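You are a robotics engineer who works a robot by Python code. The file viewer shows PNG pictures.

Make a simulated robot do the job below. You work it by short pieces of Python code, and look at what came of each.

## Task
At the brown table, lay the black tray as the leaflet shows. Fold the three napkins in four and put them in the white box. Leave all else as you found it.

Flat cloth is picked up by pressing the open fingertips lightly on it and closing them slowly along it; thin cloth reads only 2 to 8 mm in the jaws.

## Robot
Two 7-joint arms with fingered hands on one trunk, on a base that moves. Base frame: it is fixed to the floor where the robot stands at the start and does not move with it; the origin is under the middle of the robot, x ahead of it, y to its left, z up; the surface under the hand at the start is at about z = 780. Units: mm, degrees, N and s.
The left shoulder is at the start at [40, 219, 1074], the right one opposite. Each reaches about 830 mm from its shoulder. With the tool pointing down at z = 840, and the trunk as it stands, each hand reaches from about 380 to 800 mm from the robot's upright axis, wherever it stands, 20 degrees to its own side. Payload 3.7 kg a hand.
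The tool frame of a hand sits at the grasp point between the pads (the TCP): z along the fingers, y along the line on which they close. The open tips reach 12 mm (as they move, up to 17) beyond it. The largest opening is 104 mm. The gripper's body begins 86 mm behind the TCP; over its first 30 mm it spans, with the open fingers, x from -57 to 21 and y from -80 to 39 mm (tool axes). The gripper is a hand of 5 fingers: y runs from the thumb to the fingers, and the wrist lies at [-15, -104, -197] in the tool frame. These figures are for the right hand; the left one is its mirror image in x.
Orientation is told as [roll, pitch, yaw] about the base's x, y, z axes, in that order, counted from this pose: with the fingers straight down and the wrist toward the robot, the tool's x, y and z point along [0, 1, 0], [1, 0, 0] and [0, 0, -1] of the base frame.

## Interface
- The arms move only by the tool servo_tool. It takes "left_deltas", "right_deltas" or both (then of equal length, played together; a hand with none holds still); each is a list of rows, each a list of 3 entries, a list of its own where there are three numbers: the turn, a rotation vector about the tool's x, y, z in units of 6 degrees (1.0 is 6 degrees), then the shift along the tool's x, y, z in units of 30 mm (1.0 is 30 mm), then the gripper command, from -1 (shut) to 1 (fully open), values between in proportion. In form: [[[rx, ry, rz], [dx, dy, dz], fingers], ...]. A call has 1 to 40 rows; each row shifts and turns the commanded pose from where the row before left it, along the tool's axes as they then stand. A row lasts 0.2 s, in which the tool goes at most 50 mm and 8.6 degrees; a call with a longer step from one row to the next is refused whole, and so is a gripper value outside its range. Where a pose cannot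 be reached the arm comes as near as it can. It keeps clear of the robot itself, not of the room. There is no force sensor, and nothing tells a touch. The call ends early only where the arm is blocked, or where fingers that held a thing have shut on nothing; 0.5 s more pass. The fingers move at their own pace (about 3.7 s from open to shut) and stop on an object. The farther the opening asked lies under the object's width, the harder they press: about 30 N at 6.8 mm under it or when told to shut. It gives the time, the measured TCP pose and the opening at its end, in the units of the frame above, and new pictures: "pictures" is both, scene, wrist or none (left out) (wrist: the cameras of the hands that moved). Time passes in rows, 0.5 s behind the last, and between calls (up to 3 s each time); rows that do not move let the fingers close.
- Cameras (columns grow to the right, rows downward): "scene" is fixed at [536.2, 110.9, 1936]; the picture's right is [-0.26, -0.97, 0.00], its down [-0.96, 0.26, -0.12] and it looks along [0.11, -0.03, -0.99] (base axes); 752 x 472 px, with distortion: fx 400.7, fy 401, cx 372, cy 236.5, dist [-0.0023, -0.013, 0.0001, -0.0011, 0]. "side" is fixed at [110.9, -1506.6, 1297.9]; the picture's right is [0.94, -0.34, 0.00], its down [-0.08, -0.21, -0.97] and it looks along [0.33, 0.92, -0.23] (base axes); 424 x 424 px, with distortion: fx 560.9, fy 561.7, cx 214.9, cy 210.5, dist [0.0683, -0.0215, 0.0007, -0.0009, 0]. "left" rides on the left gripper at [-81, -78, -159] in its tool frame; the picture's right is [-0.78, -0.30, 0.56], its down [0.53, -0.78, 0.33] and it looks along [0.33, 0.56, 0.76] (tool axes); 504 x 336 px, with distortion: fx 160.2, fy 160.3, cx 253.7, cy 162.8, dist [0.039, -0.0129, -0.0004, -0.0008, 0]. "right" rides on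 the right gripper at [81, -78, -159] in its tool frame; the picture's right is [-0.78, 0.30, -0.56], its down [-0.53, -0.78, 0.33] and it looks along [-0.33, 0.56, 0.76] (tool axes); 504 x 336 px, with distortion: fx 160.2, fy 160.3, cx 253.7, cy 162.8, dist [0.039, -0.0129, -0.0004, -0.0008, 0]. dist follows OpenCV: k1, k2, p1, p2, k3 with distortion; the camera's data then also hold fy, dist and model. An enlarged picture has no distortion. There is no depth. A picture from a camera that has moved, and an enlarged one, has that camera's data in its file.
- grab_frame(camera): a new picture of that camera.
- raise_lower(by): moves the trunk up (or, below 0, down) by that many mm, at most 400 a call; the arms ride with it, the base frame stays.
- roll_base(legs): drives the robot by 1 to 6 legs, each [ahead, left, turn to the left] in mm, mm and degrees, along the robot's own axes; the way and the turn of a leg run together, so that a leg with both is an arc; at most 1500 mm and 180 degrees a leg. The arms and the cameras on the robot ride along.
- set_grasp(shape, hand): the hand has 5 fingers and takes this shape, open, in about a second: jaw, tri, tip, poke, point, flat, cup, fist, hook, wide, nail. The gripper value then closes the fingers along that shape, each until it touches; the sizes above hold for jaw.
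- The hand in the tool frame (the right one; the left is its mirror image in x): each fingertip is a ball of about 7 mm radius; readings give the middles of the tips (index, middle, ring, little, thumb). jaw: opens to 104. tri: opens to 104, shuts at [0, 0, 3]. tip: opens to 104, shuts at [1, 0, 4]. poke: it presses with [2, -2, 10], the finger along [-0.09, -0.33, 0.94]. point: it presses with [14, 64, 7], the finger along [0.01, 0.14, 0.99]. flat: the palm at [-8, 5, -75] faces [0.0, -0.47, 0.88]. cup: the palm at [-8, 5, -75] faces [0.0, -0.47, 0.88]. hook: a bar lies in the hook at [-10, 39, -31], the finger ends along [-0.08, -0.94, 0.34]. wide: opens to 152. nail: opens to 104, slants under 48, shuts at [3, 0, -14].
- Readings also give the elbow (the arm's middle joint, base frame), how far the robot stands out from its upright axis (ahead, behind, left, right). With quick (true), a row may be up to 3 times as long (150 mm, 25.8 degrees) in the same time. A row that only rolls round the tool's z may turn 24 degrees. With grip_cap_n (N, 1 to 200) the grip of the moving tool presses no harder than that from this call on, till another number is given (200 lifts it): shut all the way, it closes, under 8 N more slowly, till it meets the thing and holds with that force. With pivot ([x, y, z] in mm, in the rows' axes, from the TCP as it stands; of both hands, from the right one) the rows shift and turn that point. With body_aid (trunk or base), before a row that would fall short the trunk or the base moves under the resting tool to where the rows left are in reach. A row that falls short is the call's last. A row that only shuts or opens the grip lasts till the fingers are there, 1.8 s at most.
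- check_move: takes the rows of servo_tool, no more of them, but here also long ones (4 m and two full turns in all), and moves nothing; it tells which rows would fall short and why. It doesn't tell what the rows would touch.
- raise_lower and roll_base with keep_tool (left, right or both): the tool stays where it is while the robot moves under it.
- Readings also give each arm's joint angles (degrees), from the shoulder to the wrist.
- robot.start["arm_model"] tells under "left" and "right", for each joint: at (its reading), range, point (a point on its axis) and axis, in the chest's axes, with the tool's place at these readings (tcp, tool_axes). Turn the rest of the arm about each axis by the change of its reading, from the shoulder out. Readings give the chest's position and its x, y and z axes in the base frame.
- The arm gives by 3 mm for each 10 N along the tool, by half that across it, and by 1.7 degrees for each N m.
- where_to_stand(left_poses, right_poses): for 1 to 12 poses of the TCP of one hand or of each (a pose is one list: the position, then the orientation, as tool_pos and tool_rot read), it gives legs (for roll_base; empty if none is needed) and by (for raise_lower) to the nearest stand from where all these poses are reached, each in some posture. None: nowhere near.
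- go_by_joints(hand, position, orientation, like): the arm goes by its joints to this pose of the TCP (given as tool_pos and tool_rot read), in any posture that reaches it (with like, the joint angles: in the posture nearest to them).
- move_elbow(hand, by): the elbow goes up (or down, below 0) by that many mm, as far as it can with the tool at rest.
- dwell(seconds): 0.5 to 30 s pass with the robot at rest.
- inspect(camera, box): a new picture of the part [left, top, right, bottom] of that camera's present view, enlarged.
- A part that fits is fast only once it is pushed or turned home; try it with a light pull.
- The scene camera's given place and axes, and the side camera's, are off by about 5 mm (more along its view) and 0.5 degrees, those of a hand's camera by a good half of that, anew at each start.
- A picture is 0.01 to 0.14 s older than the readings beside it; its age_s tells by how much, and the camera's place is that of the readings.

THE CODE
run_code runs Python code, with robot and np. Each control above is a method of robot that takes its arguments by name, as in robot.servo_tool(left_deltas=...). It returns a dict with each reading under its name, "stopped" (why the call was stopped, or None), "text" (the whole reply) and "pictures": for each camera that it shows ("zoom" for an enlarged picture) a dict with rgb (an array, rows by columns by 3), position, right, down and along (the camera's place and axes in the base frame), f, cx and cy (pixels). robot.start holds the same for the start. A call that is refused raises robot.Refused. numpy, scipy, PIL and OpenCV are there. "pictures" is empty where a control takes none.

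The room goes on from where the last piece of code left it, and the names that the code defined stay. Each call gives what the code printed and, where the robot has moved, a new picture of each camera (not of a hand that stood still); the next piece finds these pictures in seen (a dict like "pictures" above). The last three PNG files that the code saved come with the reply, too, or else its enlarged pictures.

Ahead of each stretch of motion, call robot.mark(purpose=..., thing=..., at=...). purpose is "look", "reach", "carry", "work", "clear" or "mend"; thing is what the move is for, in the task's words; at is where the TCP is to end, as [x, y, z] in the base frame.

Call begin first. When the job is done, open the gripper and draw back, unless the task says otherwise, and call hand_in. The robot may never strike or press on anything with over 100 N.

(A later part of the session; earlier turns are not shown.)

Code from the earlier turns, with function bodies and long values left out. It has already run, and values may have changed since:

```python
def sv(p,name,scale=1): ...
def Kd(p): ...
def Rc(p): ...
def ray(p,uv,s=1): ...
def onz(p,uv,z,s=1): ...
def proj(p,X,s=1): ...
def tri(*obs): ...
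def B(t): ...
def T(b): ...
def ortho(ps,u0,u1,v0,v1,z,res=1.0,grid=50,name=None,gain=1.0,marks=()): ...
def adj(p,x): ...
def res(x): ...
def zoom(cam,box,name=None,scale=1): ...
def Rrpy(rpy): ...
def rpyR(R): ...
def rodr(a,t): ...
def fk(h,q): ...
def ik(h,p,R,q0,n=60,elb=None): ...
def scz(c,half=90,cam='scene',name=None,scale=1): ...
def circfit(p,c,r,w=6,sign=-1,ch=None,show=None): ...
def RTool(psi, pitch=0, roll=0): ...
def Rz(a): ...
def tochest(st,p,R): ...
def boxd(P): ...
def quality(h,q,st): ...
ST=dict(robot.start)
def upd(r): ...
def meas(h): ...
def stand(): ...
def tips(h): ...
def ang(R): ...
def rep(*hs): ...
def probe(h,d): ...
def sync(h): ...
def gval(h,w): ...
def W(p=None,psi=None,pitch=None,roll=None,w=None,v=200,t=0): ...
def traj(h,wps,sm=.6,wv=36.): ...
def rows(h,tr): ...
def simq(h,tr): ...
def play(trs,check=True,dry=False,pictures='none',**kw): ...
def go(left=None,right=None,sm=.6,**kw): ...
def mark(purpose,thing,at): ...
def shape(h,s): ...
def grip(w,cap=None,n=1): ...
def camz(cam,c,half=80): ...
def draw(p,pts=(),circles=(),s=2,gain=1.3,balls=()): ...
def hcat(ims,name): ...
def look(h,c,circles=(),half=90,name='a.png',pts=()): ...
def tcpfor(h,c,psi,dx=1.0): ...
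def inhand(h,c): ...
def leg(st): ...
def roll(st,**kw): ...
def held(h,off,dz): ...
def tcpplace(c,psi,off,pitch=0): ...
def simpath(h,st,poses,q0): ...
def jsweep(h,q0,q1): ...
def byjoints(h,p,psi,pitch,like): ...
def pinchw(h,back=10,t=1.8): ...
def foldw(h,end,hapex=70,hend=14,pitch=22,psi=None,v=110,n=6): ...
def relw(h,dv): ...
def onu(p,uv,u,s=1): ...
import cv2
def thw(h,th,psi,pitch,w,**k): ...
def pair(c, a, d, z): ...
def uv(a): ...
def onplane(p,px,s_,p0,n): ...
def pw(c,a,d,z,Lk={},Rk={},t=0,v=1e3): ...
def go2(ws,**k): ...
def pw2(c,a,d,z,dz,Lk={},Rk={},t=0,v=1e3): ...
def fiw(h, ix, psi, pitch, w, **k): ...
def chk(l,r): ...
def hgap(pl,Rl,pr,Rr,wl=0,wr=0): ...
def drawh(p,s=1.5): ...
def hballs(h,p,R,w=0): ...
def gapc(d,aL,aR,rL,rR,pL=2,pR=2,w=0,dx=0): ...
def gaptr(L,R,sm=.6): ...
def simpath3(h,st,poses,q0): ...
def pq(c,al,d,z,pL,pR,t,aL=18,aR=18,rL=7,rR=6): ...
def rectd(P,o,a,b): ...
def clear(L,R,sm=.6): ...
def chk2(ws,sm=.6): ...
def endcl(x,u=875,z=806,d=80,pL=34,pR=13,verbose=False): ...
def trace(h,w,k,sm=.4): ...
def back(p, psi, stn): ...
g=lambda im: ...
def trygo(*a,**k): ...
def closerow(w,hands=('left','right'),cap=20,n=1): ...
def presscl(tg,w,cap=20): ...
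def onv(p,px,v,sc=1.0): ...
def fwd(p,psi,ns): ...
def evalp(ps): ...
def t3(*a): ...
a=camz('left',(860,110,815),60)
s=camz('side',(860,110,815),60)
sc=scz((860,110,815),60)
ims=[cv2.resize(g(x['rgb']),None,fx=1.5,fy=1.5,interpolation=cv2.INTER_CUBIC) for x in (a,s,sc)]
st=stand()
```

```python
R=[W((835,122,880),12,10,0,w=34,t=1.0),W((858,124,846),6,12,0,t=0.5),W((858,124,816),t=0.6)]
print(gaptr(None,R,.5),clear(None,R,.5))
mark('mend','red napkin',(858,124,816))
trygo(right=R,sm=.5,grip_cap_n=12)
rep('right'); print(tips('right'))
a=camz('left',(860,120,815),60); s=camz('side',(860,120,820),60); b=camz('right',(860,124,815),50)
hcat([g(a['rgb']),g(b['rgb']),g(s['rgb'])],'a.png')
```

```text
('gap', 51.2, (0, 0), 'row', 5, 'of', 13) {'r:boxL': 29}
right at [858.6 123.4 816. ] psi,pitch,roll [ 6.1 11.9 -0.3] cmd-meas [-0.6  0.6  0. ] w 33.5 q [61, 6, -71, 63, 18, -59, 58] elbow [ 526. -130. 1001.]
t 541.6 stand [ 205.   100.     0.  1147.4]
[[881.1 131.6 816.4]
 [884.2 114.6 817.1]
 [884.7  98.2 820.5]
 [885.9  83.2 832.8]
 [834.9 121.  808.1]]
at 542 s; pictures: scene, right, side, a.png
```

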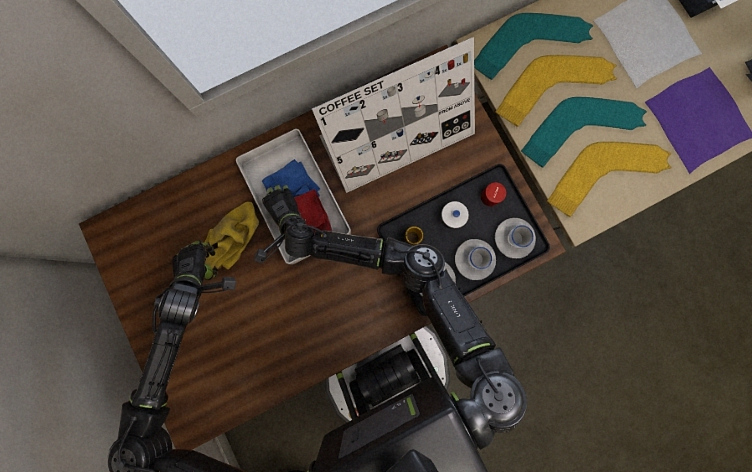

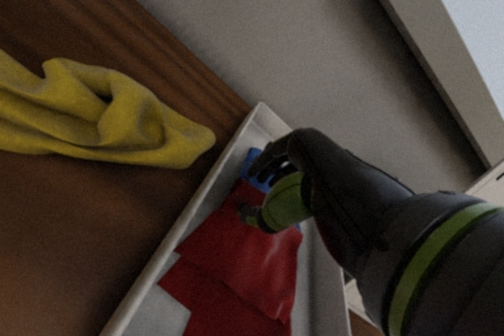

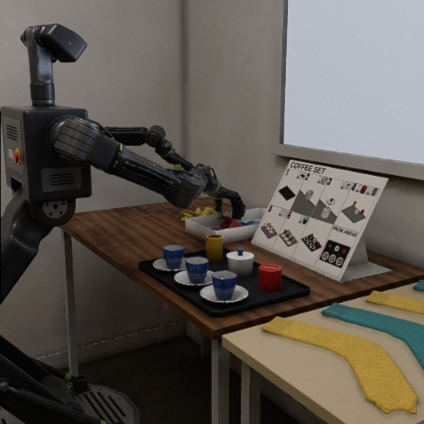

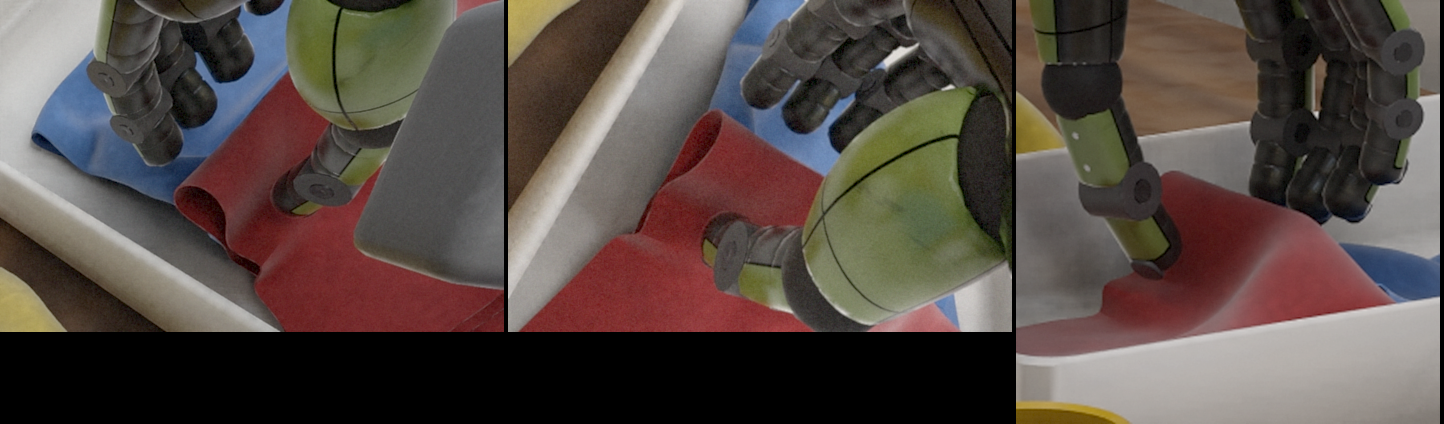

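```python
trygo(right=[W((857,124,812),6,8,0,w=20,t=0.5)],sm=.2,grip_cap_n=12)
closerow(0,hands=('right',),cap=12)
rep('right'); print(ST['right_fingertips'])
trygo(right=[W((848,122,865),t=0.9)],sm=.4)
rep('right')
a=camz('left',(850,100,830),110); s=camz('side',(850,100,840),110); b=camz('right',(850,122,850),70)
hcat([g(a['rgb']),g(b['rgb']),g(s['rgb'])],'a.png')
```

```text
right at [857.5 123.5 812.1] psi,pitch,roll [6.  7.9 0. ] cmd-meas [-0.5  0.5 -0.1] w 0.0 q [62, 4, -70, 60, 22, -60, 55] elbow [ 528. -122. 1006.]
t 544.5 stand [ 205.   100.     0.  1147.4]
[[8.2, 2.8, 4.2], [-11.9, 3.0, 4.2], [-28.6, 0.0, 0.6], [-43.0, 1.1, -11.6], [0.9, -8.1, 3.5]]
right at [848.6 122.2 865.8] psi,pitch,roll [5.9 8.  0.1] cmd-meas [-0.6 -0.2 -0.8] w 0.0 q [66, 7, -69, 68, 26, -68, 55] elbow [ 536. -137. 1025.]
t 546.5 stand [ 205.   100.     0.  1147.5]
at 547 s; pictures: scene, right, side, a.png
```

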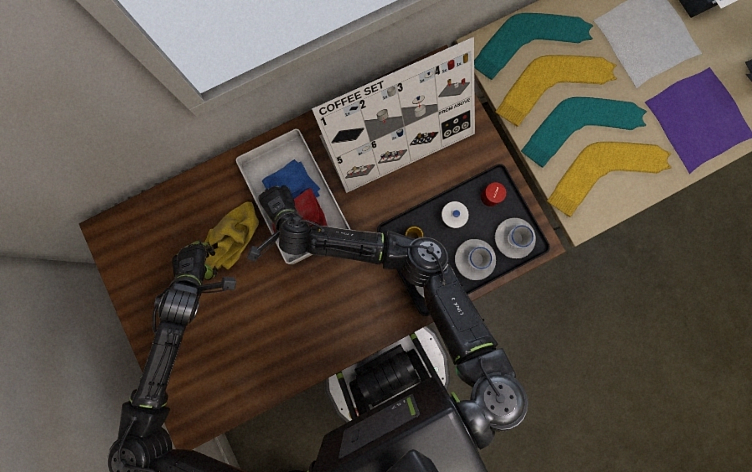

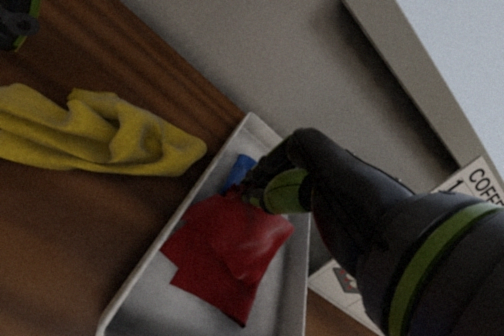

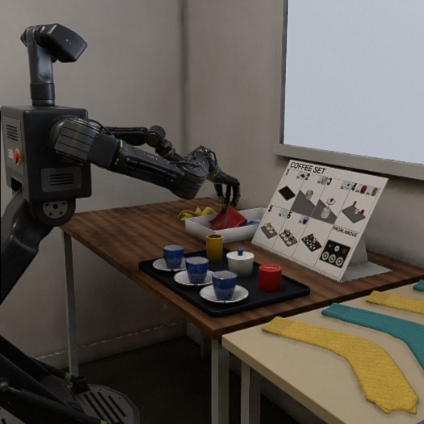

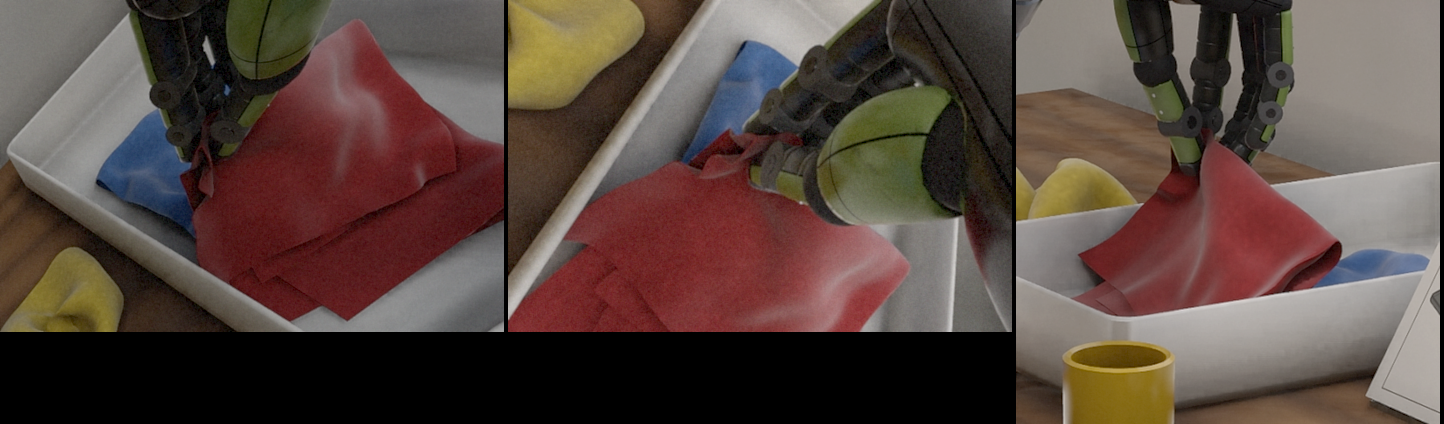

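```python
R=[W((790,105,960),10,14,0,t=1.0),W((735,90,1090),14,32,0,t=1.2),W((690,85,1128),16,40,0,t=0.7)]
go(right=R,dry=True)
mark('mend','red napkin',(690,85,1128))
trygo(right=R)
rep('right')
s=camz('side',(690,85,980),200); sv(cv2.resize(g(s['rgb']),None,fx=1.6,fy=1.6),'a.png')
sc=scz((900,70,800),150); ortho(sc,780,1060,-40,190,795,0.35,grid=25,gain=1.4,name='b.png')
a=camz('left',(900,70,800),110); sv(g(a['rgb']),'c.png')
```

```text
right 18 rows; sim (array([ 75.,  27., -60., 131.,  18., -92.,  64.]), array([  13.5,  106.1, 1025.5]), np.float64(0.2))
every row is in reach
right 
right at [ 690.4   84.4 1127.8] psi,pitch,roll [16.  39.9 -0.2] cmd-meas [-0.4  0.6  0.2] w 0.0 q [75, 27, -59, 131, 19, -92, 63] elbow [ 526. -247. 1081.]
t 550.5 stand [ 205.   100.     0.  1147.5]
at 551 s; pictures: scene, right, side, a.png, b.png, c.png
```

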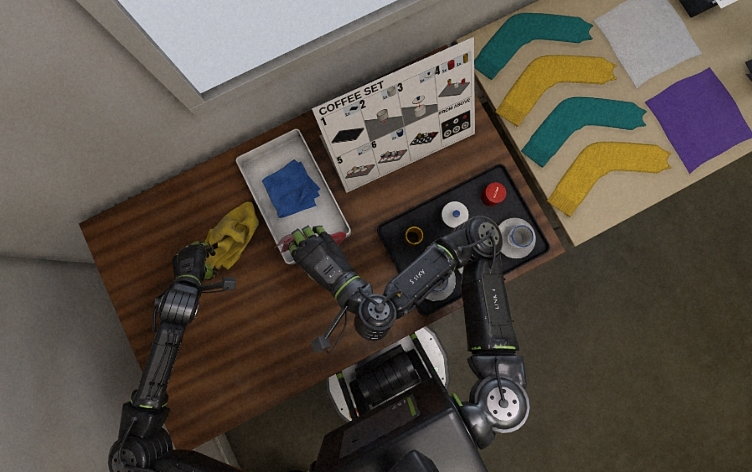

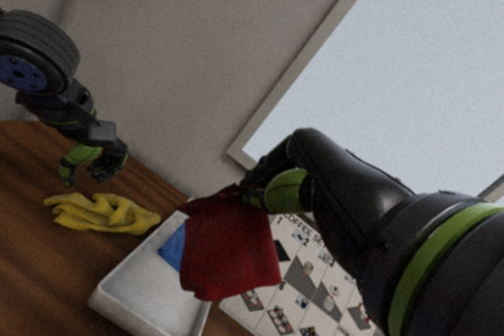

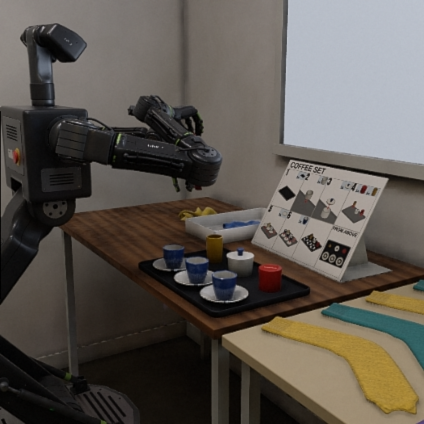

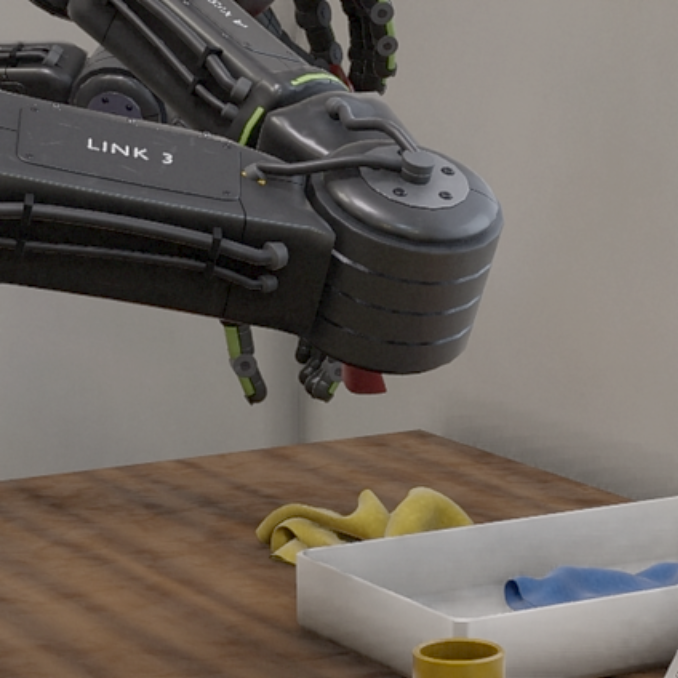

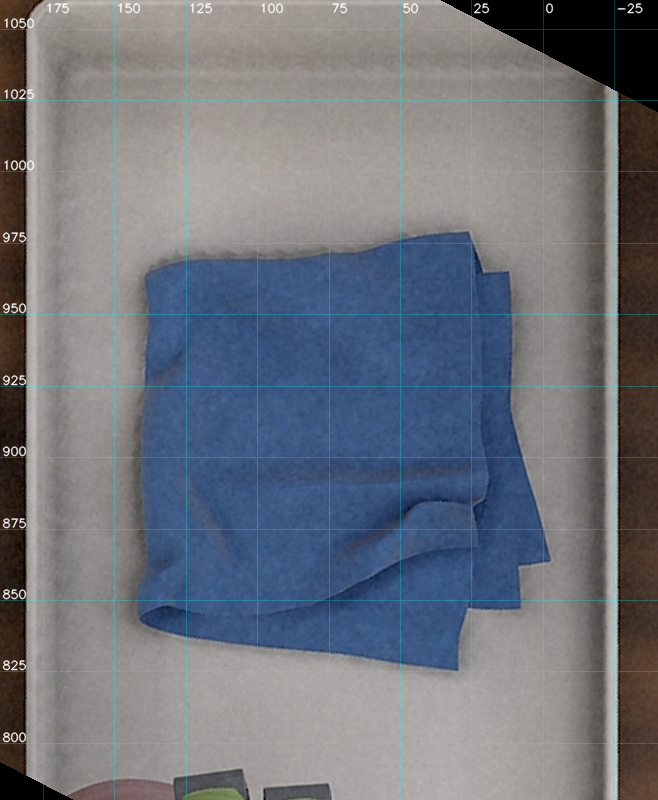

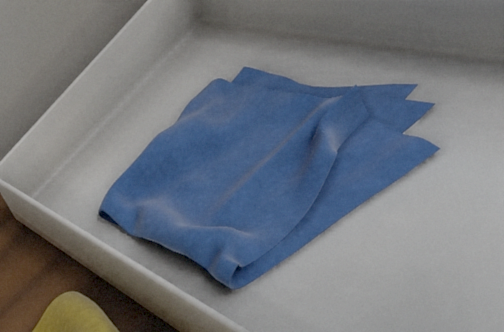

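```python
b=camz('right',(700,85,1050),130); sv(cv2.resize(g(b['rgb']),None,fx=2,fy=2,interpolation=cv2.INTER_CUBIC),'a.png')
pl=robot.grab_frame(camera='left')['pictures']['left']; sv(cv2.resize(g(pl['rgb']),None,fx=1.6,fy=1.6),'b.png')
sc=scz((700,85,1050),130); sv(g(sc['rgb']),'c.png')
```

```text
at 551 s; pictures: a.png, b.png, c.png
```

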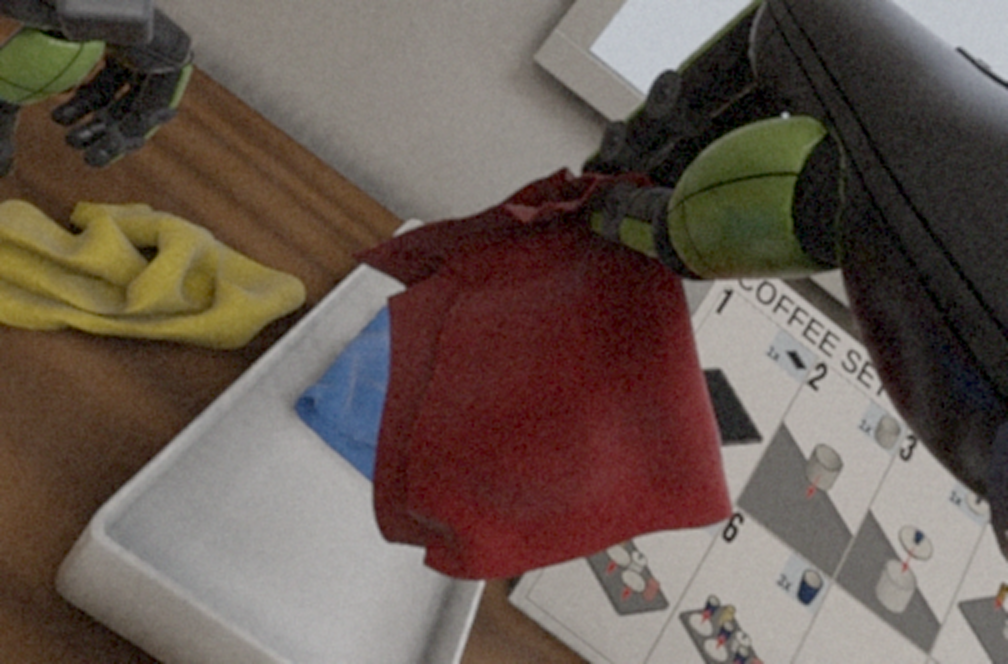

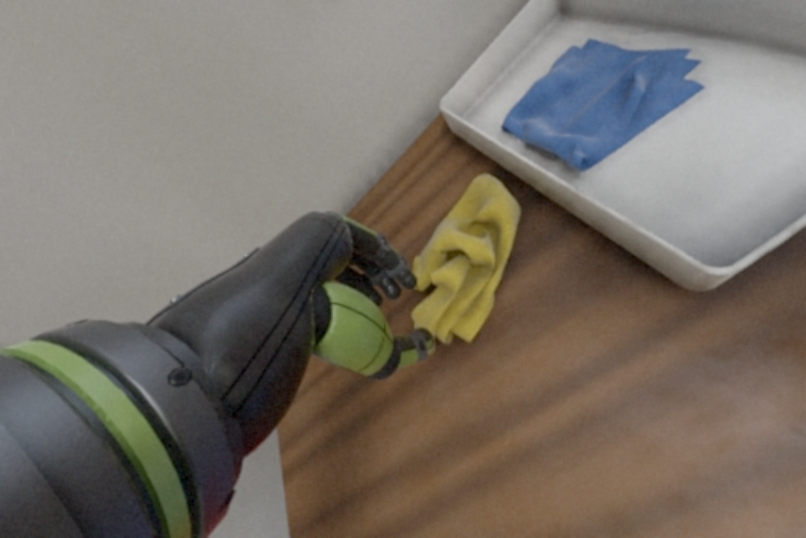

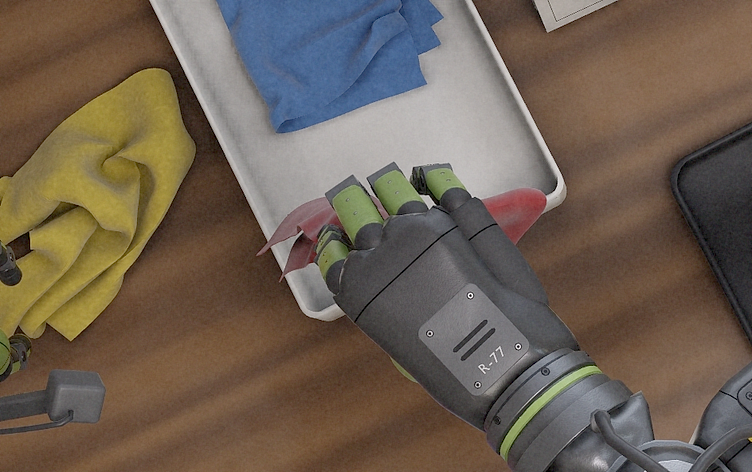

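```python
L=[W((850,170,880),-28,20,0,w=31,t=1.1),thw('left',(874,84,822),-30,27,31,t=0.9),thw('left',(876,82,797),-30,27,31,t=0.6),thw('left',(920,80,797),-30,27,31,t=1.0),thw('left',(918,84,835),-30,27,31,t=0.5)]
print(gaptr(L,None,.4),clear(L,None,.4)); go(left=L,sm=.4,dry=True)
for w in L: print(w['p'])
```

```text
('gap', 105.8, (0, 67), 'row', 5, 'of', 23) {'l:boxL': 19}
left 23 rows; sim (array([ 74.,   6., -93.,  42.,  52., -12.,  33.]), array([  25.5,   99.4, 1002.7]), np.float64(0.3))
every row is in reach
left 
(850, 170, 880)
[891.   74.2 835.3]
[893.   72.2 810.3]
[937.   70.2 810.3]
[935.   74.2 848.3]
at 551 s; pictures: scene, side
```

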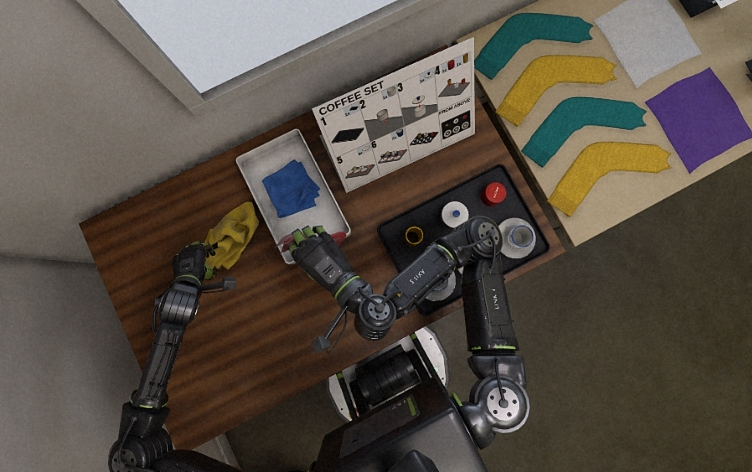

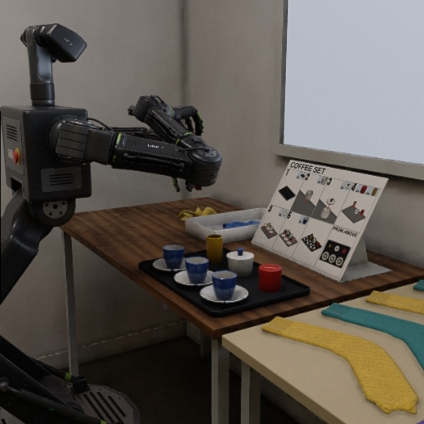

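```python
mark('work','blue napkin',(937,70,810))
trygo(left=L[:3],right=[W((690,30,1132),10,40,0,t=1.2)],sm=.4)
rep('left'); print(tips('left'))
a=camz('left',(890,75,795),90); sv(g(a['rgb']),'a.png')
```

```text
left at [892.8  71.7 810. ] psi,pitch,roll [-30.   26.9   0. ] cmd-meas [0.1 0.5 0.3] w 31.3 q [60, 11, -75, 56, 25, -21, 40] elbow [519. 362. 996.]
t 555.3 stand [ 204.9   99.9   -0.1 1146.8]
[[908.2  55.9 816.1]
 [916.8  70.8 816.1]
 [923.7  85.8 820.4]
 [928.5  99.8 831.6]
 [877.   80.6 798. ]]
at 556 s; pictures: scene, right, left, side, a.png
```

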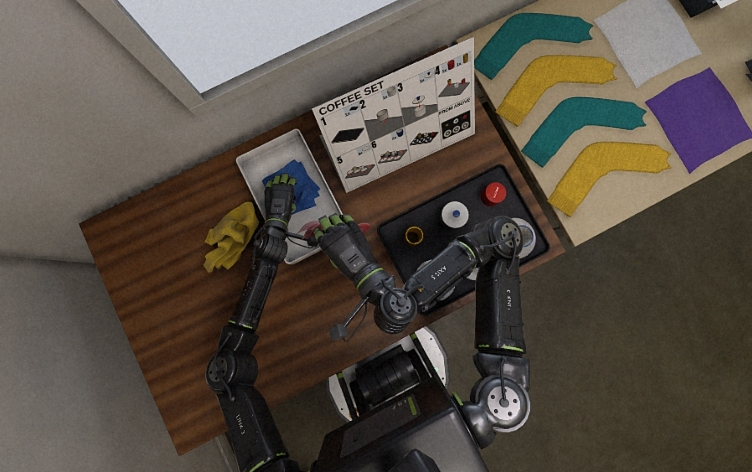

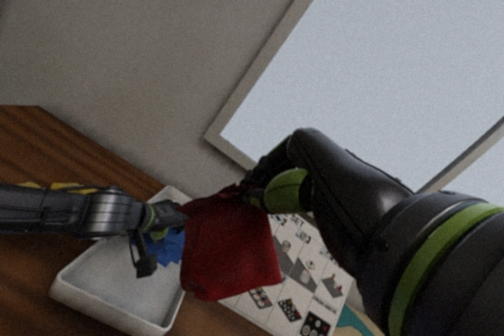

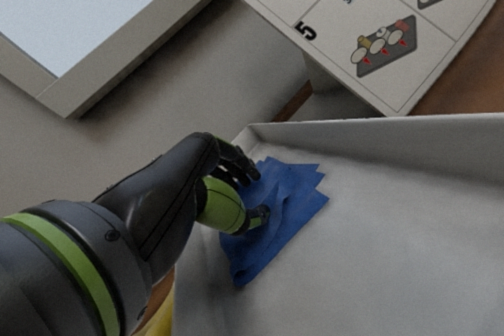

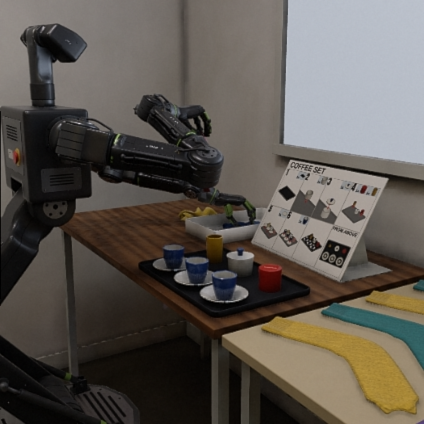

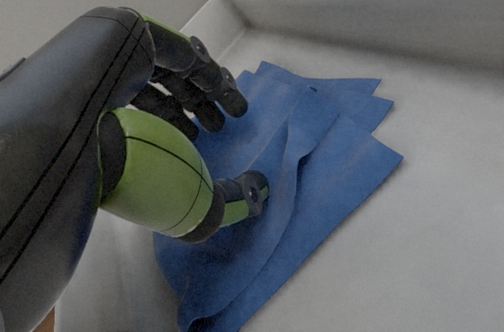

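```python
trygo(left=[thw('left',(876,82,794),-30,27,31,t=0.4),thw('left',(892,81,794),-30,27,31,t=0.6)],sm=.2)
rep('left')
a=camz('left',(900,75,795),100); ortho(a,780,1060,-40,190,790,0.4,grid=25,gain=1.4,name='a.png')
sc=scz((900,70,800),150); ortho(sc,780,1060,-40,190,795,0.4,grid=25,gain=1.4,name='b.png')
```

```text
left at [907.9  69.8 810.6] psi,pitch,roll [-30.   26.8  -0.1] cmd-meas [ 1.1  1.4 -3.3] w 30.8 q [64, 8, -79, 48, 32, -17, 37] elbow [ 528.  346. 1010.]
t 557.5 stand [ 204.9   99.9   -0.1 1146.9]
at 558 s; pictures: scene, left, side, a.png, b.png
```

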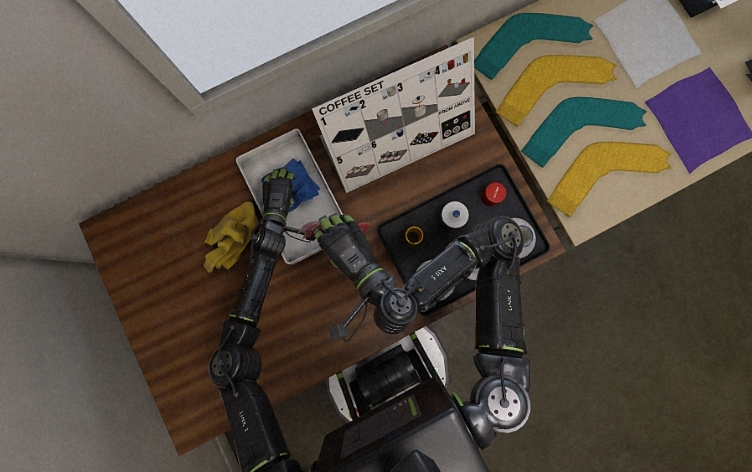

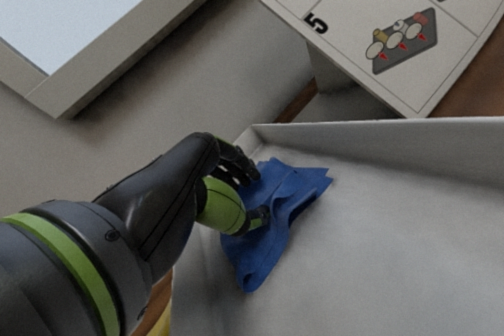

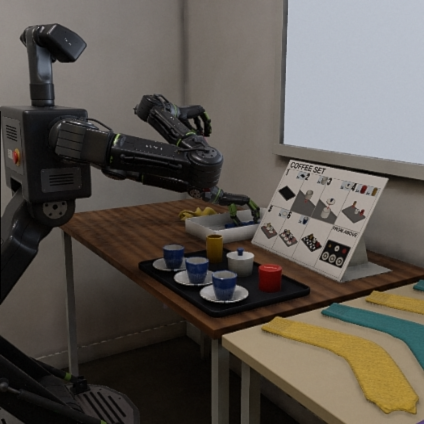

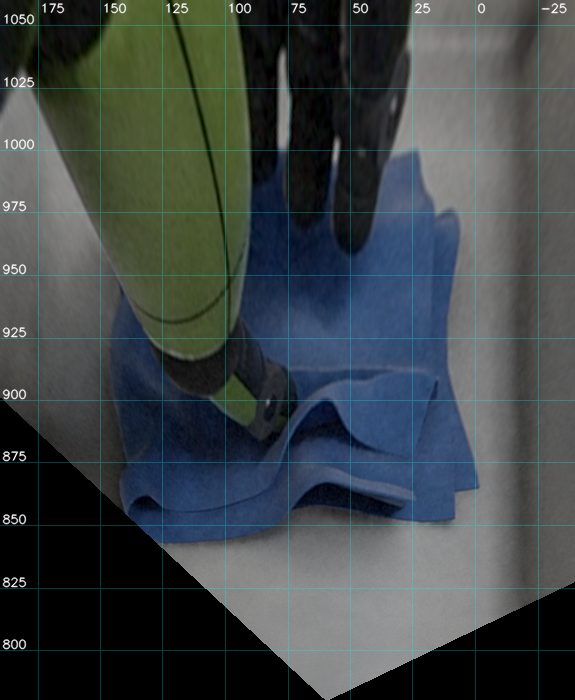

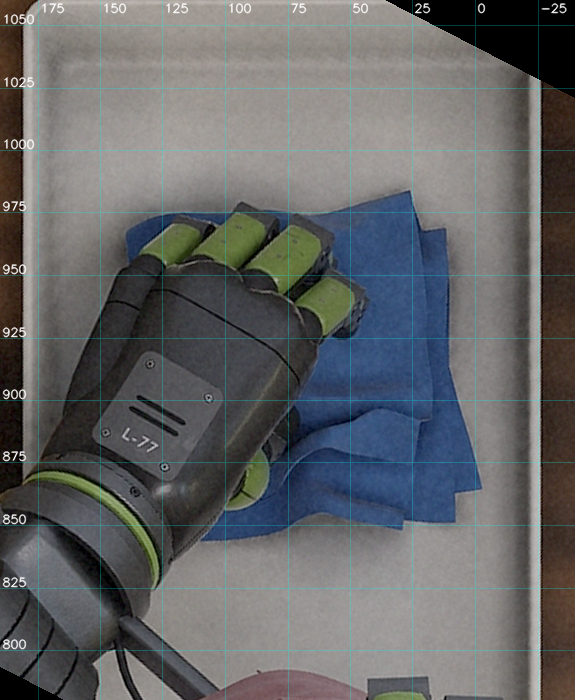

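```python
mark('clear','blue napkin',(800,230,930))
trygo(left=[thw('left',(884,81,795),-30,27,31,t=0.4),thw('left',(882,83,835),-30,27,31,t=0.5),W((850,170,885),-28,22,0,t=0.7),W((740,250,960),-12,15,-20,w=36,t=1.2)],sm=.4)
rep('left','right')
sc=scz((900,70,800),150); ortho(sc,780,1060,-40,190,795,0.4,grid=25,gain=1.4,name='b.png')
pl=robot.grab_frame(camera='left')['pictures']['left']; sv(cv2.resize(g(pl['rgb']),None,fx=1.6,fy=1.6),'a.png')
s=camz('side',(900,70,810),100); sv(g(s['rgb']),'c.png')
```

```text
left at [739.5 250.7 959. ] psi,pitch,roll [-12.   14.8 -20. ] cmd-meas [ 0.5 -0.7  1. ] w 34.0 q [68, 58, -71, 113, 55, -44, 54] elbow [ 417.  580. 1086.]
right at [ 690.5   30.5 1131.8] psi,pitch,roll [10.1 39.9  0.1] cmd-meas [-0.5 -0.5  0.2] w 0.0 q [74, 35, -57, 135, 20, -94, 64] elbow [ 508. -283. 1085.]
t 562.2 stand [ 205.    99.9    0.  1147.4]
at 562 s; pictures: scene, left, side, b.png, a.png, c.png
```

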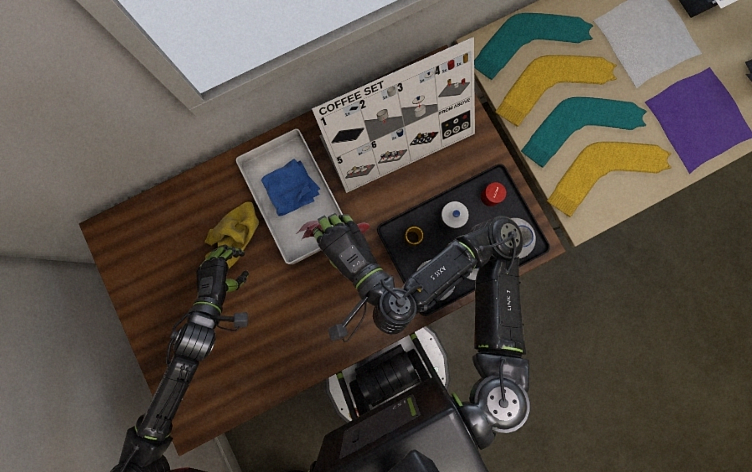

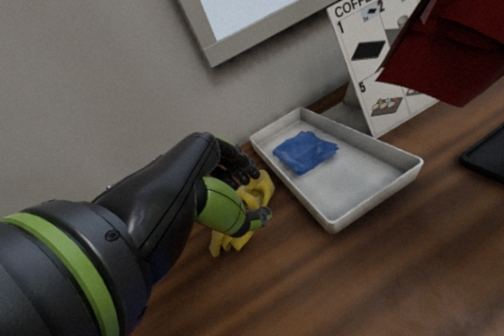

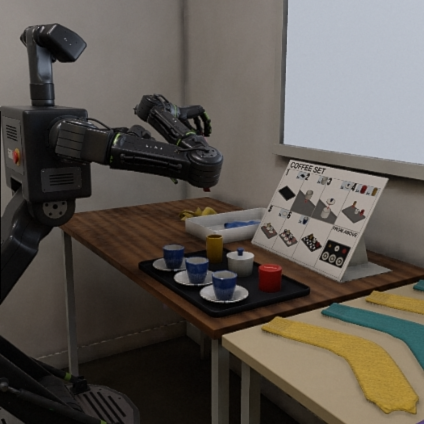

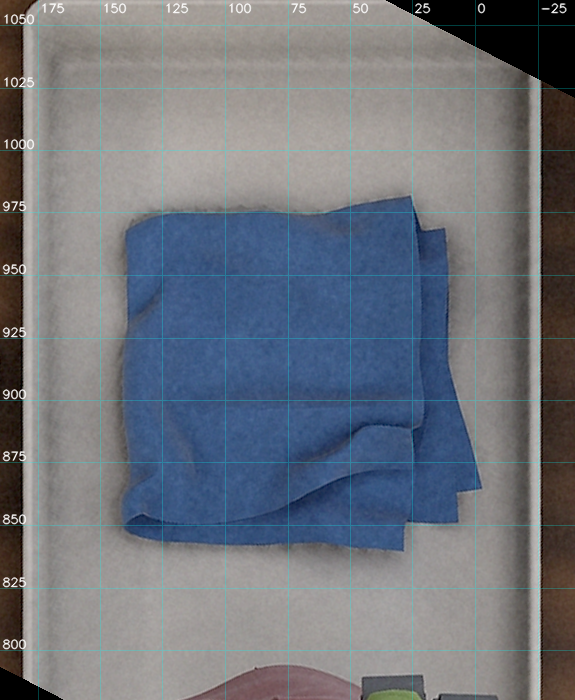

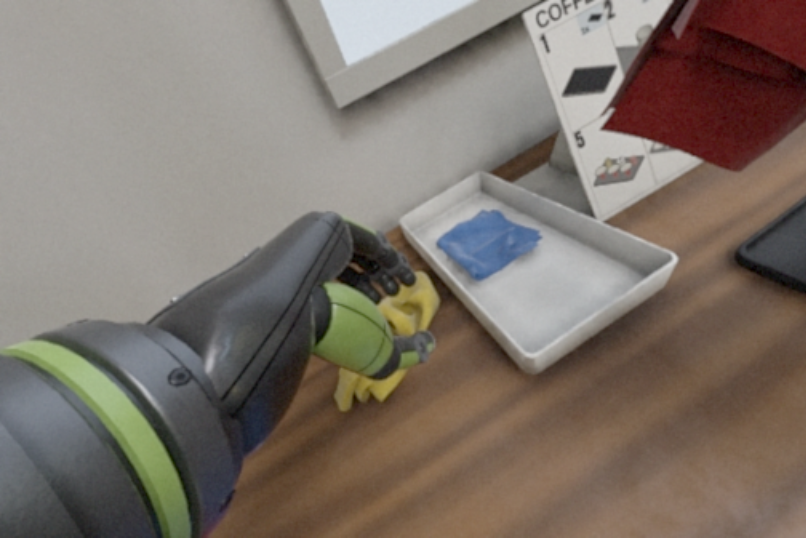

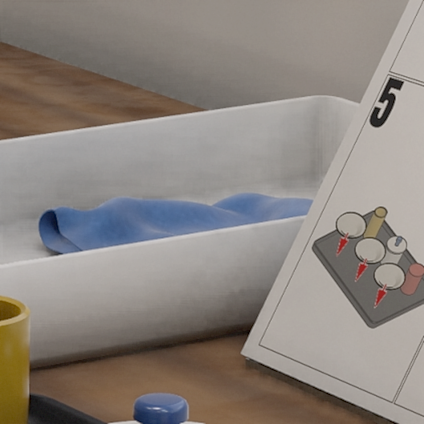

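```python
mark('mend','red napkin',(515,130,1132))
r=roll((30,200,0)); print(r['stopped'])
rep('left','right')
c0=(530,180,1040)
b=camz('right',c0,90); sc=scz(c0,100); s=camz('side',c0,150)
pl=robot.grab_frame(camera='left')['pictures']['left']
a=zoom('left',[340,0,504,120])
hcat([g(a['rgb']),g(b['rgb'])],'a.png'); hcat([g(sc['rgb']),g(s['rgb'])],'b.png')
```

```text
None
left at [573.4 348.9 958.9] psi,pitch,roll [-12.   15.  -20.1] cmd-meas [-0.2 -0.2  0.2] w 34.0 q [68, 58, -71, 113, 55, -44, 55] elbow [ 251.  678. 1086.]
right at [ 523.7  129.5 1131.9] psi,pitch,roll [ 9.8 40.1  0. ] cmd-meas [ 0.  -1.1 -0.1] w 0.0 q [74, 34, -57, 135, 20, -95, 64] elbow [ 341. -183. 1085.]
t 564.4 stand [  38.6  199.8    0.  1147.4]
at 566 s; pictures: scene, right, left, side, a.png, b.png
```

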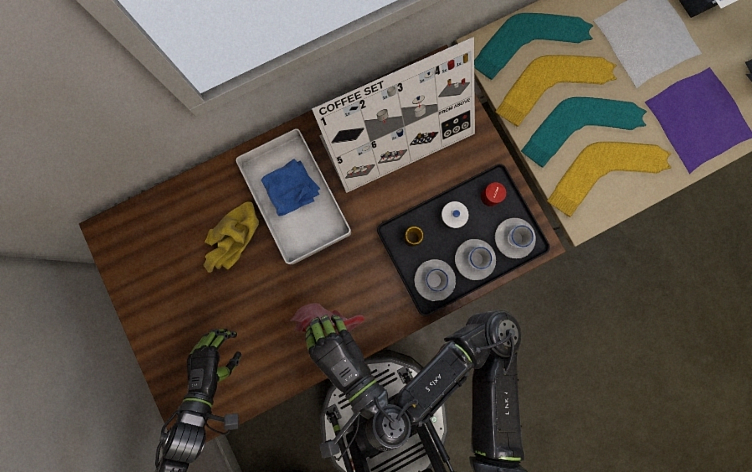

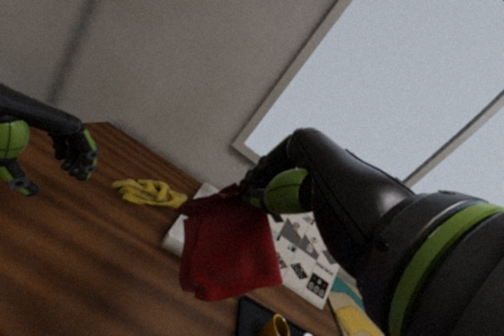

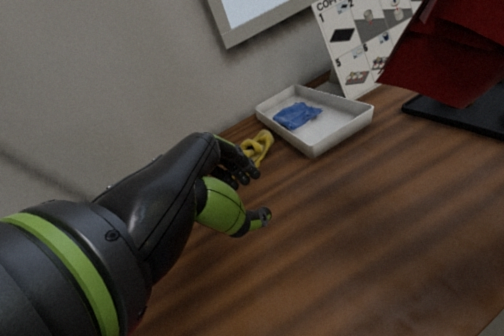

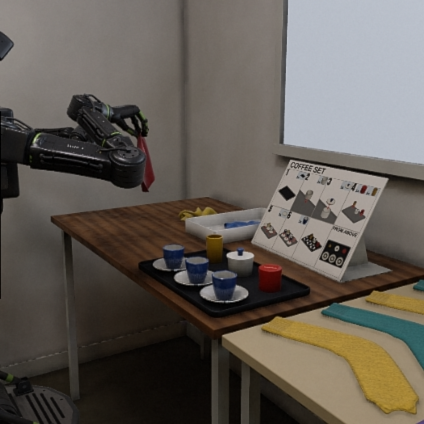

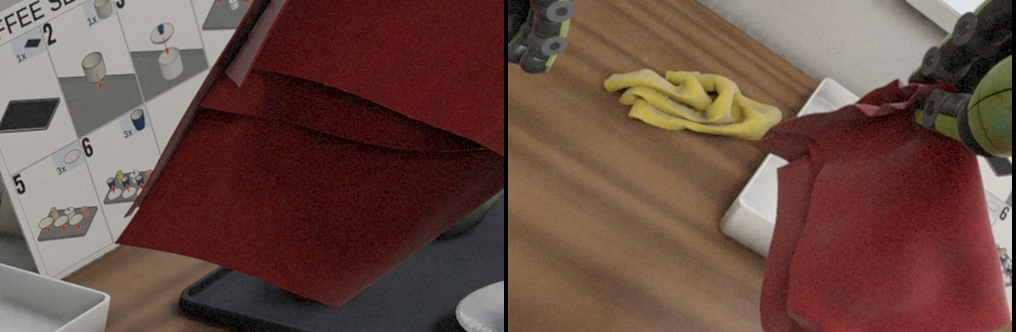

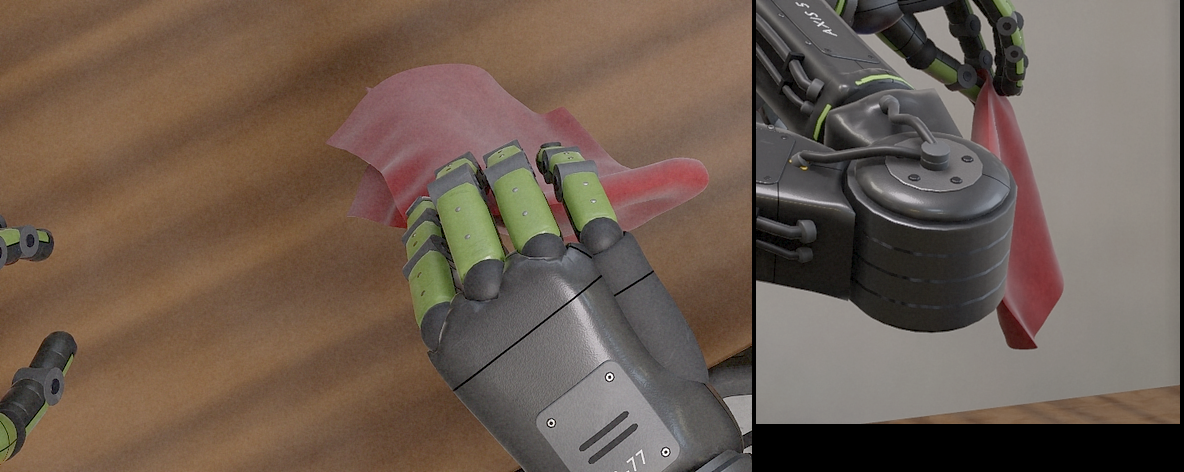

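```python
print('far',t3((a,(126,216),1),(b,(248,143),1),(sc,(328,143),1)))
print('far2',t3((a,(117,243),1),(sc,(368,89),1)))
print('near',t3((a,(239,86),1),(b,(270,167),1),(sc,(348,217),1)))
print(t3((b,(270,167),1),(sc,(348,217),1)), t3((b,(248,143),1),(sc,(328,143),1)))
b2=camz('right',(530,200,1030),50); sc2=scz((535,195,1030),50)
sv(cv2.resize(g(b2['rgb']),None,fx=1.8,fy=1.8,interpolation=cv2.INTER_CUBIC),'a.png'); sv(g(sc2['rgb']),'b.png')
a2=zoom('left',[370,0,450,100]); sv(cv2.resize(g(g(a2['rgb'])),None,fx=1.8,fy=1.8,interpolation=cv2.INTER_CUBIC),'c.png')
```

```text
far (array([ 570. ,  185.8, 1020.6]), [4.6, 3.8, 4.5])
far2 (array([586. , 162.2, 998.1]), [2.7, 2.7])
near (array([ 539.5,  177.8, 1052.7]), [7.8, 12.6, 7.1])
(array([ 540.4,  178.7, 1041.2]), [8.3, 8.3]) (array([ 574.9,  188.1, 1014. ]), [1.5, 1.5])
at 567 s; pictures: a.png, b.png, c.png
```

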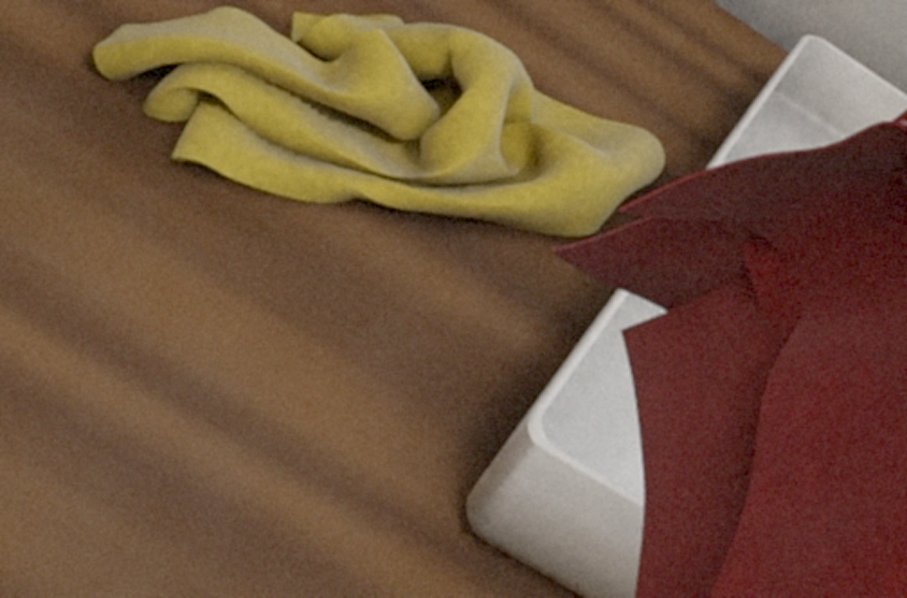

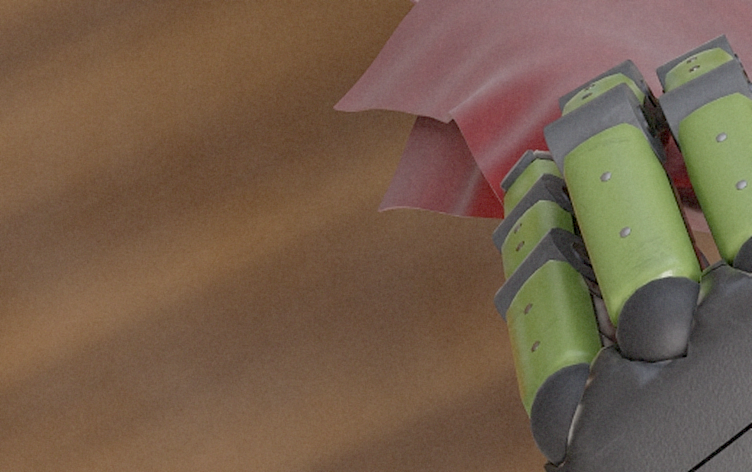

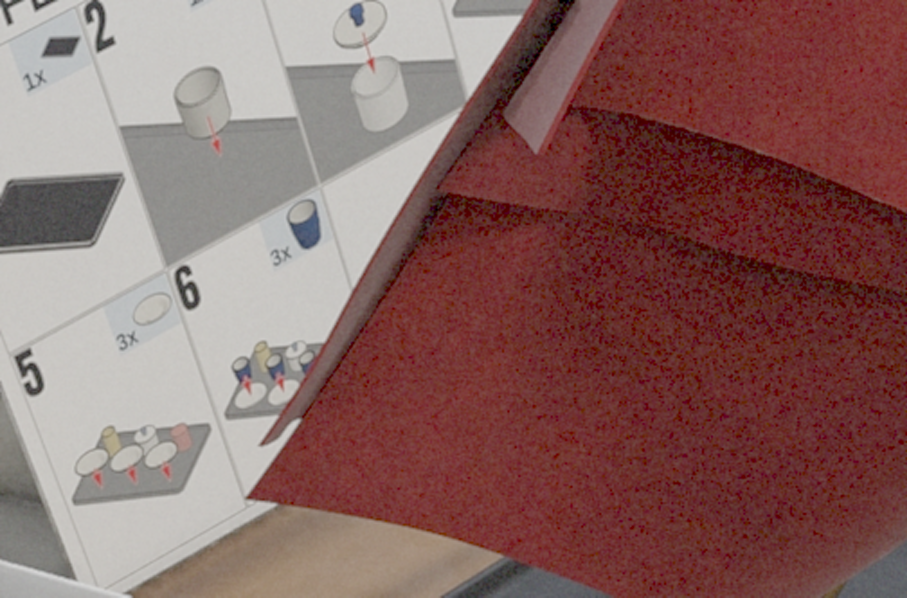

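```python
print('near outer',t3((a2,(538,153),1.8),(b2,(620,208),1.8),(sc2,(378,210),1)),t3((a2,(538,153),1.8),(sc2,(378,210),1)))
print('far outer',t3((a2,(262,445),1.8),(b2,(553,250),1.8),(sc2,(333,108),1)),t3((a2,(262,445),1.8),(sc2,(333,108),1)))
print('inner bottom',t3((a2,(248,497),1.8),(b2,(623,331),1.8)))
print('inner top',t3((a2,(440,190),1.8),(b2,(750,240),1.8)))
```

```text
near outer (array([ 538.7,  186.4, 1058.7]), [2.4, 2.8, 1.1]) (array([ 539.8,  185.5, 1060.8]), [0.0, 0.0])
far outer (array([ 562. ,  192.6, 1024.5]), [2.2, 2.8, 1.1]) (array([ 562.9,  192.1, 1026.5]), [0.2, 0.2])
inner bottom (array([ 575.4,  172.9, 1005. ]), [2.6, 2.6])
inner top (array([ 560.6,  165. , 1049.6]), [1.9, 1.9])
at 567 s; pictures: none, as the robot has not moved
```

```python
Rl=RTool(6,15,-50); tg=np.array([568,182,1033.])
L=[W(tg-90*Rl[:,2]+[0,10,-25],0,15,-42,w=32,t=1.0),W(tg-28*Rl[:,2],6,15,-50,t=0.8)]
print(Rl[:,2],gaptr(L+[W(tg)],None,.5)); go(left=L+[W(tg)],sm=.5,dry=True)
mark('mend','red napkin',tg)
trygo(left=L,sm=.5,grip_cap_n=14)
rep('left')
a=camz('left',tg,55); sc=scz(tg,55); b=camz('right',tg,55)
hcat([g(draw(a,[tg],[],balls=tips('left'))),g(b['rgb'])],'a.png'); sv(g(sc['rgb']),'b.png')
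```

```text
[ 0.2 -0.7 -0.6] ('gap', 76.9, (0, 0), 'row', 12, 'of', 13)
left 13 rows; sim (array([ 62.,  36., -63., 116.,  28., -53.,  99.]), array([  23. ,  153. , 1031.6]), np.float64(0.2))
every row is in reach
left 
left at [ 561.   202.6 1050.3] psi,pitch,roll [  5.9  14.9 -49.6] cmd-meas [0.1 0.2 0.1] w 31.6 q [64, 39, -61, 119, 32, -55, 97] elbow [ 311.  607. 1042.]
t 570.4 stand [  38.6  199.8    0.  1147.2]
at 570 s; pictures: scene, left, side, a.png, b.png
```

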